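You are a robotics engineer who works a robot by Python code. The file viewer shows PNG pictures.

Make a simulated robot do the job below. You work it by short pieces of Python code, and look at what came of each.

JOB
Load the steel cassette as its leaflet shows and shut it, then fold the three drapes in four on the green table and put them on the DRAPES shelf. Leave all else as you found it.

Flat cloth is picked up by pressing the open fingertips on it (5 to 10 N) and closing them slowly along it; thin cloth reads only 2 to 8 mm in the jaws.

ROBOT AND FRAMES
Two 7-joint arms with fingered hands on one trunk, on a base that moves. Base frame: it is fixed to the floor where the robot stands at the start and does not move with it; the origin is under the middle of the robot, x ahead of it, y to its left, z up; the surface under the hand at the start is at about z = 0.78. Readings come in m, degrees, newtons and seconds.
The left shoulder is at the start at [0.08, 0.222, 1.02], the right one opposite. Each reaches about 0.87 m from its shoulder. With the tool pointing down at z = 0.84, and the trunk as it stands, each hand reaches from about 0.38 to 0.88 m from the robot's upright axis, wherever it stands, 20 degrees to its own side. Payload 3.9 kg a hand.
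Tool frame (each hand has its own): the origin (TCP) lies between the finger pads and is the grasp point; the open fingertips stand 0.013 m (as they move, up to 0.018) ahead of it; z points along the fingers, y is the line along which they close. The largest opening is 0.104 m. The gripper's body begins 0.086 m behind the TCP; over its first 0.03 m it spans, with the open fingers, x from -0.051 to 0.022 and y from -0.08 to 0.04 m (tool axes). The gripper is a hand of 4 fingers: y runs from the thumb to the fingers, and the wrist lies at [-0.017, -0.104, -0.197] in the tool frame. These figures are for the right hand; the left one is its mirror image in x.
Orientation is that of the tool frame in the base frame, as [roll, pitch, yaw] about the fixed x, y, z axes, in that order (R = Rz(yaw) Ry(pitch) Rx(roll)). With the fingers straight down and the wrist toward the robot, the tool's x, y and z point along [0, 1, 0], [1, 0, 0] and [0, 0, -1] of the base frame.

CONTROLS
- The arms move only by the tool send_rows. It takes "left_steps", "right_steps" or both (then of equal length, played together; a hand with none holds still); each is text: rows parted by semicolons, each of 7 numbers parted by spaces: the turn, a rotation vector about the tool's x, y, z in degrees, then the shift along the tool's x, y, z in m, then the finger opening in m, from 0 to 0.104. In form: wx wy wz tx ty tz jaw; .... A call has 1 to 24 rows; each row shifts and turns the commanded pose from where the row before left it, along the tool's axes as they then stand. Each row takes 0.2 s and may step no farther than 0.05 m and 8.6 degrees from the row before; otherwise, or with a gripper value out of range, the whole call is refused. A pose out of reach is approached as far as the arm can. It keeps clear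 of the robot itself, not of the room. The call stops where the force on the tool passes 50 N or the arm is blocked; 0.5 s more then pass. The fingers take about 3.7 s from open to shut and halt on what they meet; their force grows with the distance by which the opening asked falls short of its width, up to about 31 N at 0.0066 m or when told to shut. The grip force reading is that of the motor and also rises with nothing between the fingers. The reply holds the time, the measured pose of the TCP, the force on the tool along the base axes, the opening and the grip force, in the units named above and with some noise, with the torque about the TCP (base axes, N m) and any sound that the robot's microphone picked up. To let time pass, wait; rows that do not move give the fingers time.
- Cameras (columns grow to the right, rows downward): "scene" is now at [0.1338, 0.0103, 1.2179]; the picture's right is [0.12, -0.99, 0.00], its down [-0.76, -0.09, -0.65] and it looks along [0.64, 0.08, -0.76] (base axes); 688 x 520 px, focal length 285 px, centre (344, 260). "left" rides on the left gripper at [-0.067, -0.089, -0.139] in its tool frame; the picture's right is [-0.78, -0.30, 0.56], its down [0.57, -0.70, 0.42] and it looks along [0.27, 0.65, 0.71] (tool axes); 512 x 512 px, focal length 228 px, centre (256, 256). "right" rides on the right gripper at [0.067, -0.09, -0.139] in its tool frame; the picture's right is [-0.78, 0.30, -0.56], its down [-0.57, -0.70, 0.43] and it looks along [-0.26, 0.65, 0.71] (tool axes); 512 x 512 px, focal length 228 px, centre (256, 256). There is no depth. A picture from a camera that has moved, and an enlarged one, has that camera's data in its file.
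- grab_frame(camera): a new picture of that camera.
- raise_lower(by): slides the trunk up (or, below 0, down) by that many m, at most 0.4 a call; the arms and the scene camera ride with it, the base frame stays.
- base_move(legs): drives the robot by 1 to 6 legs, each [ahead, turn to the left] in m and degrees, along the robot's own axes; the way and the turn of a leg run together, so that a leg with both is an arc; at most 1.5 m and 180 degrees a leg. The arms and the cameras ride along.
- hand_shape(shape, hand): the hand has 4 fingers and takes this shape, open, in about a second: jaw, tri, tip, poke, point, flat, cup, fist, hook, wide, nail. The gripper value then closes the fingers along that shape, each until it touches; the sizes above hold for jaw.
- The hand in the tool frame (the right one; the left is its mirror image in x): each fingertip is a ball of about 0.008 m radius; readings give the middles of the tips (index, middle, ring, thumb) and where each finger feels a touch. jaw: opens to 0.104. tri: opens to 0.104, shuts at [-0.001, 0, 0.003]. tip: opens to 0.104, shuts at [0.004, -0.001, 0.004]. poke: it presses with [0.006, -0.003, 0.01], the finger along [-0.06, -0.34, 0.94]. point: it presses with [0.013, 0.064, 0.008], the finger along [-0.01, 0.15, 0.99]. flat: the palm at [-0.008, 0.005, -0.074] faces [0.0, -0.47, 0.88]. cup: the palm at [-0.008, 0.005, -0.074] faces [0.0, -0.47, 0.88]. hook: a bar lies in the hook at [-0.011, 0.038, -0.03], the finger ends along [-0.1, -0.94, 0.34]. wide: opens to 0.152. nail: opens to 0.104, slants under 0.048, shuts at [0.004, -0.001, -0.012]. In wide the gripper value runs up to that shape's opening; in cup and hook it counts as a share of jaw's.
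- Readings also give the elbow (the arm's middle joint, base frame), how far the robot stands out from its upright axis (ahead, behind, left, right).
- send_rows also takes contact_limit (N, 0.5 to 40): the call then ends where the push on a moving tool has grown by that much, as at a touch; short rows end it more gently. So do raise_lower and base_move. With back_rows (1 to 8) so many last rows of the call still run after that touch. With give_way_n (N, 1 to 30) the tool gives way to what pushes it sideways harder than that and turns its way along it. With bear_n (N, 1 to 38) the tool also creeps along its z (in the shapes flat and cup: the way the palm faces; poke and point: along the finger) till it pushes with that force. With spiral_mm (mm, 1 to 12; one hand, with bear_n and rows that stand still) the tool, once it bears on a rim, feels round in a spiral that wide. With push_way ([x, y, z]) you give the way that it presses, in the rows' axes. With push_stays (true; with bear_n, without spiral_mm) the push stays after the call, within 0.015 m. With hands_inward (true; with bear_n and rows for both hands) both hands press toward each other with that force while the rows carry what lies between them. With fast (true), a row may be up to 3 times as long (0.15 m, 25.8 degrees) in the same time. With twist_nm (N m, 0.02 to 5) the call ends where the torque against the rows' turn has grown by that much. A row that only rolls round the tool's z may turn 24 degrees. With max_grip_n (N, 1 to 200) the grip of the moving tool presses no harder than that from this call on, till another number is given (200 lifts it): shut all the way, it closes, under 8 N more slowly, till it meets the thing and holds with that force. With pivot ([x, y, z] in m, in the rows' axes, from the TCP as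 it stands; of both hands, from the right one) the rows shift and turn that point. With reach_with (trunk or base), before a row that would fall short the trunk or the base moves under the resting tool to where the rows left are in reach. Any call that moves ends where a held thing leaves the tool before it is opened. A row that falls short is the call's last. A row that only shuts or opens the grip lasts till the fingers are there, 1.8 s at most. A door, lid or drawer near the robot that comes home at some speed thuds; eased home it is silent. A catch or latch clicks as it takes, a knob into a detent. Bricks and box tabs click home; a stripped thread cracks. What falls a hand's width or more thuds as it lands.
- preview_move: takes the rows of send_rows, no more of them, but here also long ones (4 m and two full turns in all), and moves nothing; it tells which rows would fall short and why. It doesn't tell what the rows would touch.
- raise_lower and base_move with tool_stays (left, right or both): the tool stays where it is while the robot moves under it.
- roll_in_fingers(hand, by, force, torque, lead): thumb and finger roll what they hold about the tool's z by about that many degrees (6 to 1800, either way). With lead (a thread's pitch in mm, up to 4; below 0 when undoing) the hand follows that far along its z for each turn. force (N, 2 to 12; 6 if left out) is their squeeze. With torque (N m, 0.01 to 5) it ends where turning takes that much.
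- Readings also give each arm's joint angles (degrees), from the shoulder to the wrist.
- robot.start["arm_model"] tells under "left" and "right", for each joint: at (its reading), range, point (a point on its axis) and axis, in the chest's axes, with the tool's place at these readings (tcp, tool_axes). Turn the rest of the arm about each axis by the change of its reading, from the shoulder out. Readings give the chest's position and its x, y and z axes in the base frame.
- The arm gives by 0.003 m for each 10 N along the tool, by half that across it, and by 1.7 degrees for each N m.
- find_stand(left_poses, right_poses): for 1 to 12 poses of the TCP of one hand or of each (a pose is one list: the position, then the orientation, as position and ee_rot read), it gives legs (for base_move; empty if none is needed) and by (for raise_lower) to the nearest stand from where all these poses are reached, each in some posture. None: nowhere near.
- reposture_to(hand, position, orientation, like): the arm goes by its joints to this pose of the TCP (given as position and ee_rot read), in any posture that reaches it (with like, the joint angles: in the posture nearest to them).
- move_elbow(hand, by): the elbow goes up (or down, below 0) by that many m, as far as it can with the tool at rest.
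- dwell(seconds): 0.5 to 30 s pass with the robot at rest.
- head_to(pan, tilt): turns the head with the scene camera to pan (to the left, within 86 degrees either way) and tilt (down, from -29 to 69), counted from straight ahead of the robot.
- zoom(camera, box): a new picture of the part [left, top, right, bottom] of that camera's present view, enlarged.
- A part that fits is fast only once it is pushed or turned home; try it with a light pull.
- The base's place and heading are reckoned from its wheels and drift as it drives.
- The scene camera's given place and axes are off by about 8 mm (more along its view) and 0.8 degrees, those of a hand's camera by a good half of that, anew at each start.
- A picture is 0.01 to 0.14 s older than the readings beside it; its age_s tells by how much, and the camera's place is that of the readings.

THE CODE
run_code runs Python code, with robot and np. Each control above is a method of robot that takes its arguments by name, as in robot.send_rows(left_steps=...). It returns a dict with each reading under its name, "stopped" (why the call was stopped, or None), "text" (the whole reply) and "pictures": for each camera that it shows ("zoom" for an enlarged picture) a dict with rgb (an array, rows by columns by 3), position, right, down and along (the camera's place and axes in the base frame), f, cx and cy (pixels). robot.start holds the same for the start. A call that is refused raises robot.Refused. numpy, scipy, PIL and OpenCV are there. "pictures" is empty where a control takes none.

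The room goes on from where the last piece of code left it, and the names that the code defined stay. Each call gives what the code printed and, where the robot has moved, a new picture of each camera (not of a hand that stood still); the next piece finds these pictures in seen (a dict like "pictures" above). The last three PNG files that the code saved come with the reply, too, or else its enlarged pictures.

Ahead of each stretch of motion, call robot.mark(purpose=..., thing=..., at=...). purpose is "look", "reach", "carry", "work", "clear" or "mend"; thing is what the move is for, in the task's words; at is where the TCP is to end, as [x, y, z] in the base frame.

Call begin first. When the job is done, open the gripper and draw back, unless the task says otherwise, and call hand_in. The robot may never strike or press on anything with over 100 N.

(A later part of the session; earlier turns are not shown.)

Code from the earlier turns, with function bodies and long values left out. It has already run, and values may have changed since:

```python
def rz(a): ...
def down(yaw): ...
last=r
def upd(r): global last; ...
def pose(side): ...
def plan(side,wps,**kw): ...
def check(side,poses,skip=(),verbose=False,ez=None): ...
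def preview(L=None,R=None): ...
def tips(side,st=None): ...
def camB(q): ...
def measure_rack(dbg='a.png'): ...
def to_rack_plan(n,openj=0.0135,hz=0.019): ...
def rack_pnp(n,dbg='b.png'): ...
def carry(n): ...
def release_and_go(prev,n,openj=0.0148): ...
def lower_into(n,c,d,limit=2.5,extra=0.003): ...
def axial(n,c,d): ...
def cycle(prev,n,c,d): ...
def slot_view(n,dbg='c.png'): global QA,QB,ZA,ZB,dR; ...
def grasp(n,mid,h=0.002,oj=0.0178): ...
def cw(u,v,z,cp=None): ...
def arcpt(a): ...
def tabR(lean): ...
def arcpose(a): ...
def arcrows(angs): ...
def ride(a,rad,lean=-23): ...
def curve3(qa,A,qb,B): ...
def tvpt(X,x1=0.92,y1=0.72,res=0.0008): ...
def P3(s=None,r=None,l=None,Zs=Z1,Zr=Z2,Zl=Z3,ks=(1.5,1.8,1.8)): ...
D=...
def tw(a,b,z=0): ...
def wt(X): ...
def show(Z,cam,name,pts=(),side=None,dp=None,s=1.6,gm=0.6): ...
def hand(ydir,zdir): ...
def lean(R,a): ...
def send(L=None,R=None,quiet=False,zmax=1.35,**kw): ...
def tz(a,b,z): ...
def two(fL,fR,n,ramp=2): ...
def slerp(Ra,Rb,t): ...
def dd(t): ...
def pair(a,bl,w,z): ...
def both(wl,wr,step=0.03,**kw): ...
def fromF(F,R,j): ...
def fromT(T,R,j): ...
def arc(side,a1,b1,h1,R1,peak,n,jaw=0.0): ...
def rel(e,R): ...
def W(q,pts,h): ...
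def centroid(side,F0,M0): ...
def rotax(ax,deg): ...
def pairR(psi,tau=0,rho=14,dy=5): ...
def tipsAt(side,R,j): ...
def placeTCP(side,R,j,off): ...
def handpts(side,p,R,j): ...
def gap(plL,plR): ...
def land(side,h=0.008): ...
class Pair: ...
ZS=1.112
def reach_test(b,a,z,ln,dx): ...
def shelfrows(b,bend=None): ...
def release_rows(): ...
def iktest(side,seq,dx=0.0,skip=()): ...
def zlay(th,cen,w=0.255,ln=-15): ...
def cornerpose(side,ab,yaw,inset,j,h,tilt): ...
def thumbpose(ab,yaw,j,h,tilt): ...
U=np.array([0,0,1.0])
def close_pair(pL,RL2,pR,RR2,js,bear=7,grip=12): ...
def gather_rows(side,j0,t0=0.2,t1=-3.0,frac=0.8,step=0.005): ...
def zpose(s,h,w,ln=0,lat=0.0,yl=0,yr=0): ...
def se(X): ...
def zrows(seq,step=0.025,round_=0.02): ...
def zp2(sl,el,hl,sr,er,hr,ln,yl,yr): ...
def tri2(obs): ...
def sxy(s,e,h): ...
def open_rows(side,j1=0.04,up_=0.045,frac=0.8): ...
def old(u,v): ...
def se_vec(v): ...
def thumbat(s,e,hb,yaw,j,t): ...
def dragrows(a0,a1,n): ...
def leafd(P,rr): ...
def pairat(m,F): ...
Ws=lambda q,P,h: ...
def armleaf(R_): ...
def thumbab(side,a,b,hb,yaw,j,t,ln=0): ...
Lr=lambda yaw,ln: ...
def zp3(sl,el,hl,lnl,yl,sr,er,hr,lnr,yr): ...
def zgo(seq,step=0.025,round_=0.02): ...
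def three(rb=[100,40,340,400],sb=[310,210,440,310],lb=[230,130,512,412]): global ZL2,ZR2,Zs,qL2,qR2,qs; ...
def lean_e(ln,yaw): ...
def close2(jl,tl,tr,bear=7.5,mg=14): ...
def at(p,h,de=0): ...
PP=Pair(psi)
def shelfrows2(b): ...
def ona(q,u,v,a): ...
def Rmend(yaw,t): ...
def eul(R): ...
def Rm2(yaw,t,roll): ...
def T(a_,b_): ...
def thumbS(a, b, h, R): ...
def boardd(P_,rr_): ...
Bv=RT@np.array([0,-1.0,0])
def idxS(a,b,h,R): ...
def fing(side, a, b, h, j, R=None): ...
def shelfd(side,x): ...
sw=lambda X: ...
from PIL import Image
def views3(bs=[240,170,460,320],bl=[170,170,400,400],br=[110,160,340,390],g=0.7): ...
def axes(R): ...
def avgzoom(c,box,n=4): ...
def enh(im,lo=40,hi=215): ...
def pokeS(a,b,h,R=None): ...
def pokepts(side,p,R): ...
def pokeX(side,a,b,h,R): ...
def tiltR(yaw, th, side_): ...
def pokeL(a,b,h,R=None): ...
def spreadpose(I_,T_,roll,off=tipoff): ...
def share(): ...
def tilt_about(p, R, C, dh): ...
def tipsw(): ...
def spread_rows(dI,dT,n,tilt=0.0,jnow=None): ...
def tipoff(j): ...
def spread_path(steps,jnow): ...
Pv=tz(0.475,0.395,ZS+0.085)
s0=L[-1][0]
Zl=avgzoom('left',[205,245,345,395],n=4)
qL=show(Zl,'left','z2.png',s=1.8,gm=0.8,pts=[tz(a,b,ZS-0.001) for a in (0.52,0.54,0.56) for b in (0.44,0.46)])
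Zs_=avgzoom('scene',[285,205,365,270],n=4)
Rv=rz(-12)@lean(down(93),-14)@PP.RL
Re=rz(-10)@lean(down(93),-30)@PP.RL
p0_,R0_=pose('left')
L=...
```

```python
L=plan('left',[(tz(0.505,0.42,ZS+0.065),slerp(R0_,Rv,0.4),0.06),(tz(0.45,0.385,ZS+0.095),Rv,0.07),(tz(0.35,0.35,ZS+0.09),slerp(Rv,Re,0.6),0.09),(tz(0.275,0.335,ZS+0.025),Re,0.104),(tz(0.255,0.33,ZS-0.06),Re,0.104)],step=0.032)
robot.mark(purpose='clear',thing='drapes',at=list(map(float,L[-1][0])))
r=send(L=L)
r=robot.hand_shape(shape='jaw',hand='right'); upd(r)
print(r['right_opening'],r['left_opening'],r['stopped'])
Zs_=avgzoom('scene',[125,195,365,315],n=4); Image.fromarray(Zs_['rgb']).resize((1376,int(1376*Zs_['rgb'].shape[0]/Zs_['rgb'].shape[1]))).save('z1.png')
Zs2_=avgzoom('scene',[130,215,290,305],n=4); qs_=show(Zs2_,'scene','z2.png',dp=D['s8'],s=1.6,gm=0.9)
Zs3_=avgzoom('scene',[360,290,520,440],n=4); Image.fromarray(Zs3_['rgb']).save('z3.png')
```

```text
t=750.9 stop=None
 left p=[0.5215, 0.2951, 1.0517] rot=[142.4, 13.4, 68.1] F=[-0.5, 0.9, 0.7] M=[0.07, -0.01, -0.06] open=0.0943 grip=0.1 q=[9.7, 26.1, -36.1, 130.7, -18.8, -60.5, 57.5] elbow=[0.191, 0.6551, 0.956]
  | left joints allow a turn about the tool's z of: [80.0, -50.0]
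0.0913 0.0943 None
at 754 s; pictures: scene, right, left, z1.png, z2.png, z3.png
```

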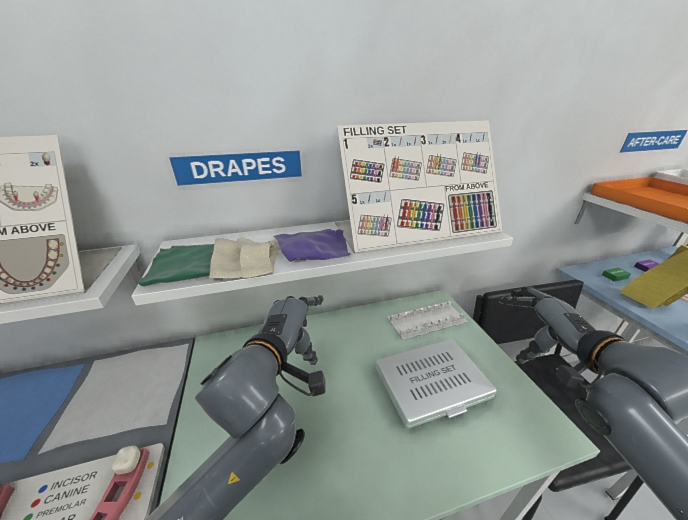

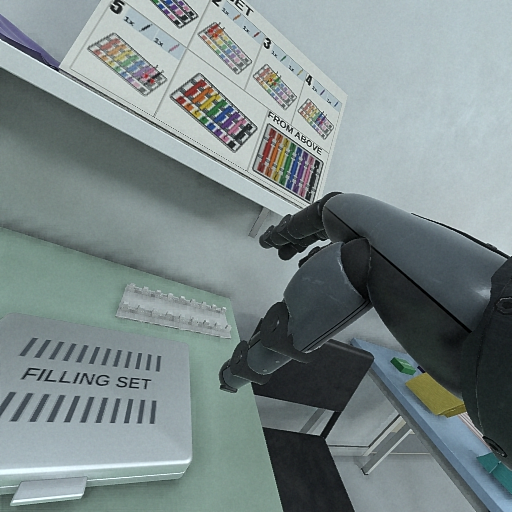

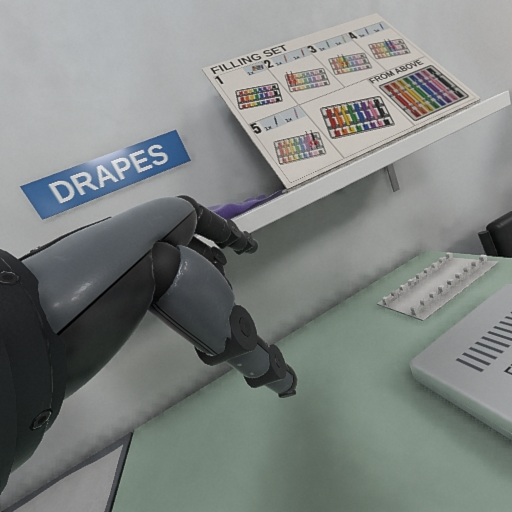

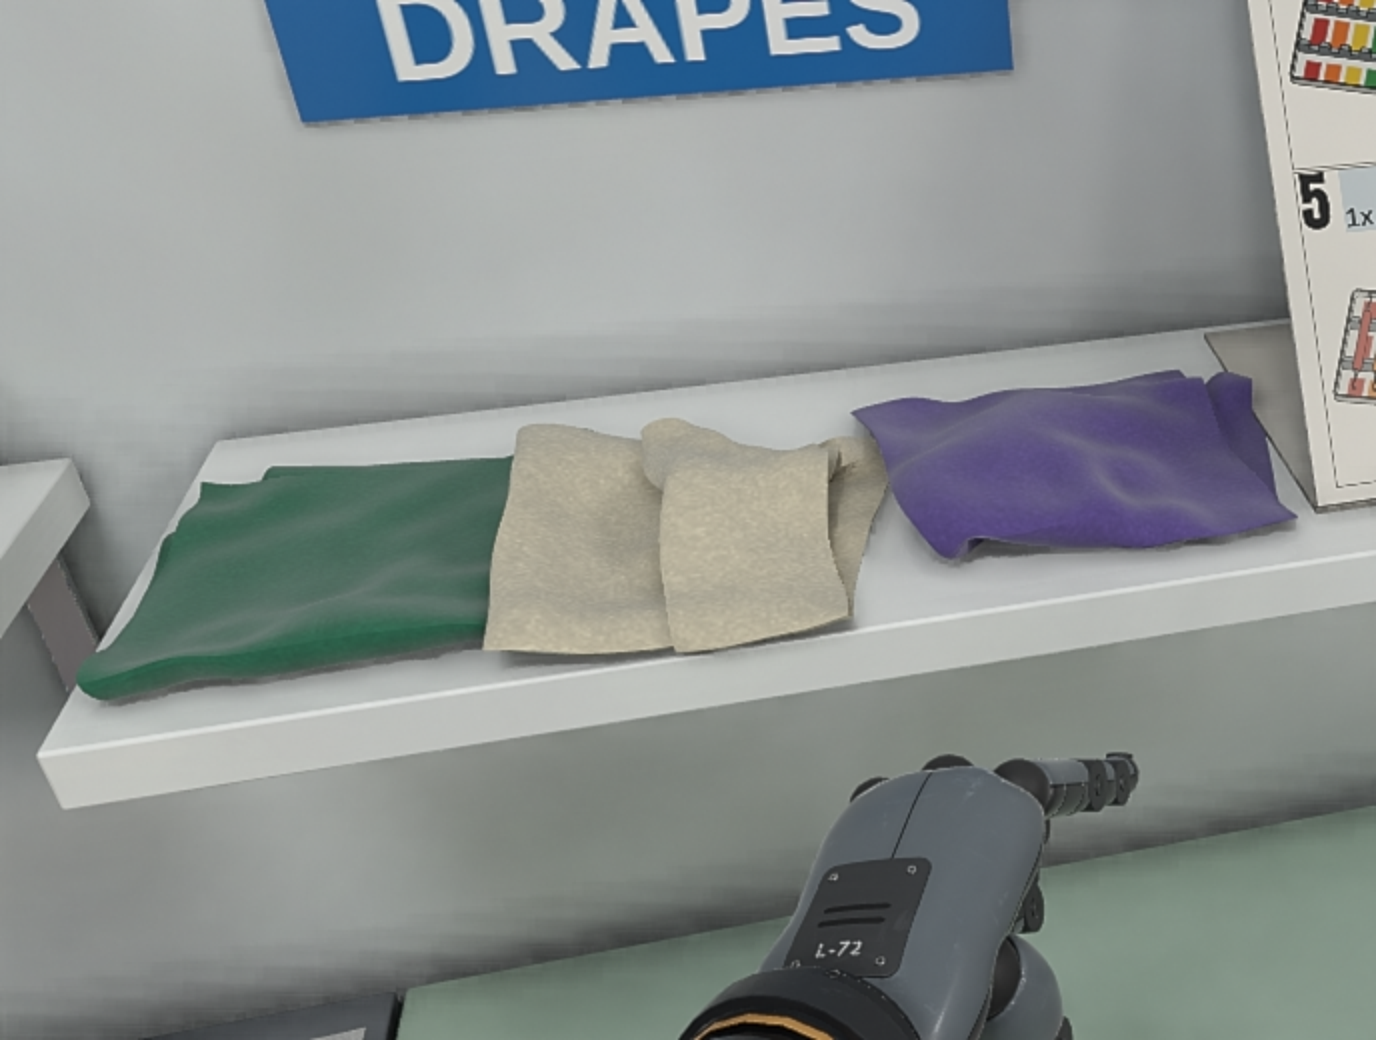

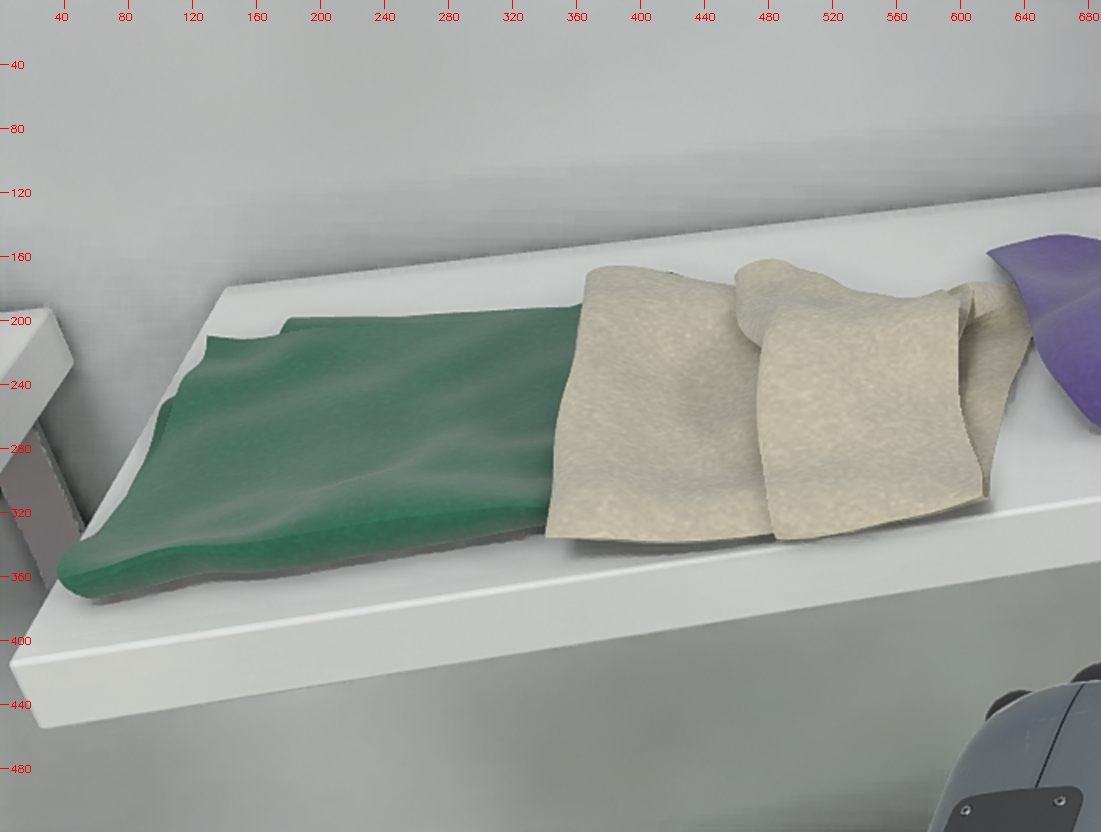

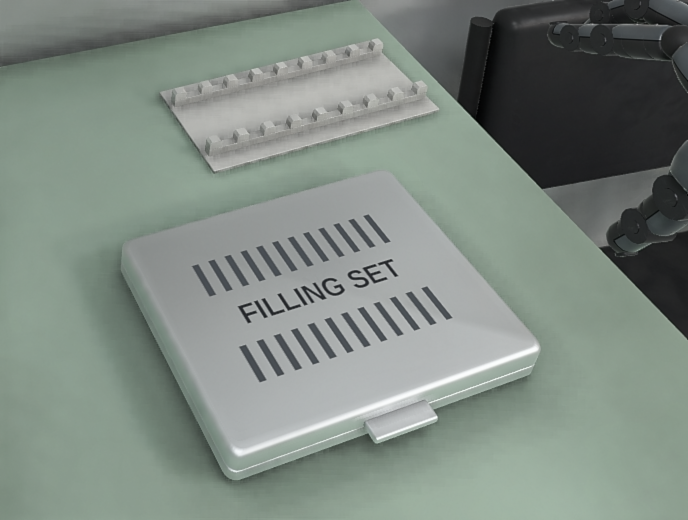

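```python
print('green',Ws(qs_,[(130,210)],0.008),Ws(qs_,[(179,199)],0.004),Ws(qs_,[(100,253)],0.005),Ws(qs_,[(112,240)],0.01))
Zg=avgzoom('scene',[145,235,190,275],n=5); Zg['rgb']=enh(Zg['rgb'],30,200); qg_=show(Zg,'scene','z1.png',dp=D['s8'],s=1.5,gm=0.8)
Zp=avgzoom('scene',[315,220,360,260],n=5); Zp['rgb']=enh(Zp['rgb'],30,200); qp_=show(Zp,'scene','z2.png',dp=D['s8'],s=1.5,gm=0.8)
print(last['left_opening'],last['right_opening'],[sw(X) for X in tips('left')])
```

```text
green [[0.556, 0.016]] [[0.571, 0.037]] [[0.513, 0.01]] [[0.516, 0.016]]
0.0943 0.0913 [[0.295, 0.352, -0.029], [0.235, 0.298, -0.03], [0.237, 0.278, -0.03], [0.21, 0.316, -0.098]]
at 758 s; pictures: z1.png, z2.png
```

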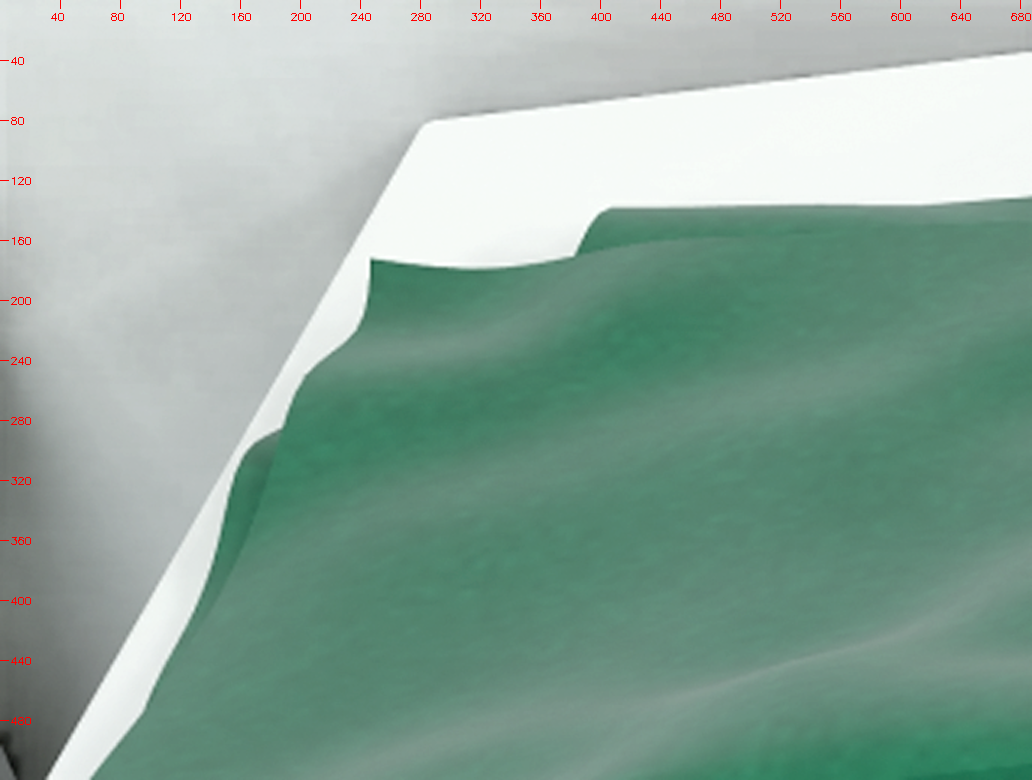

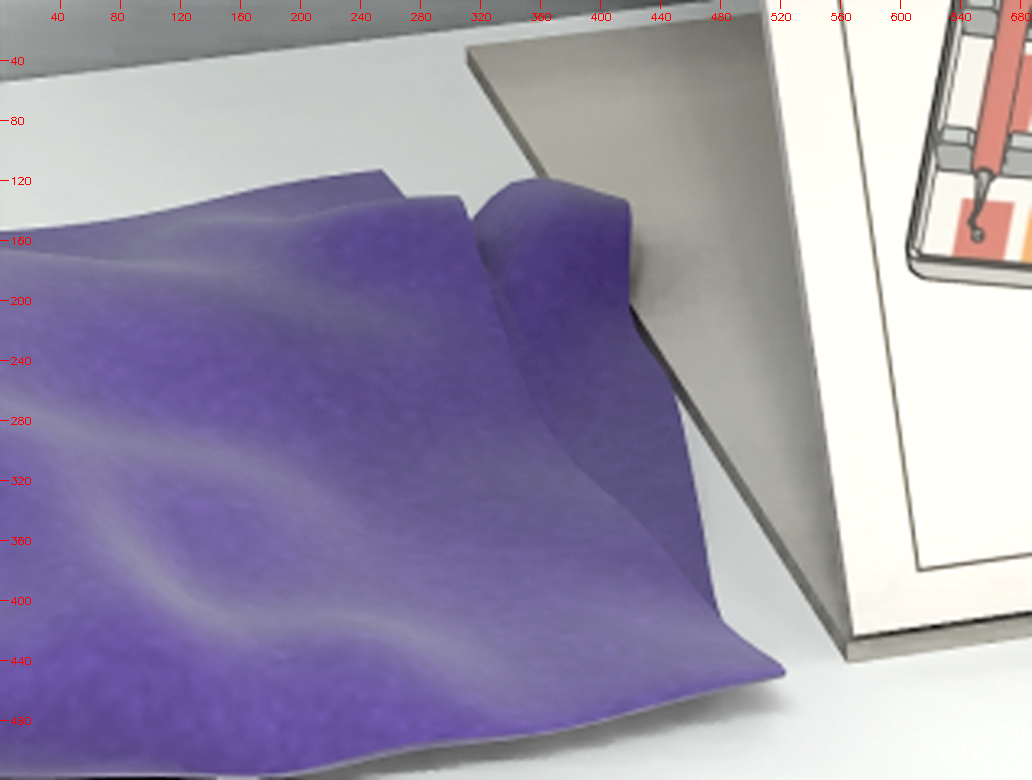

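Request:
hand_in()

```text
Handed in.
```

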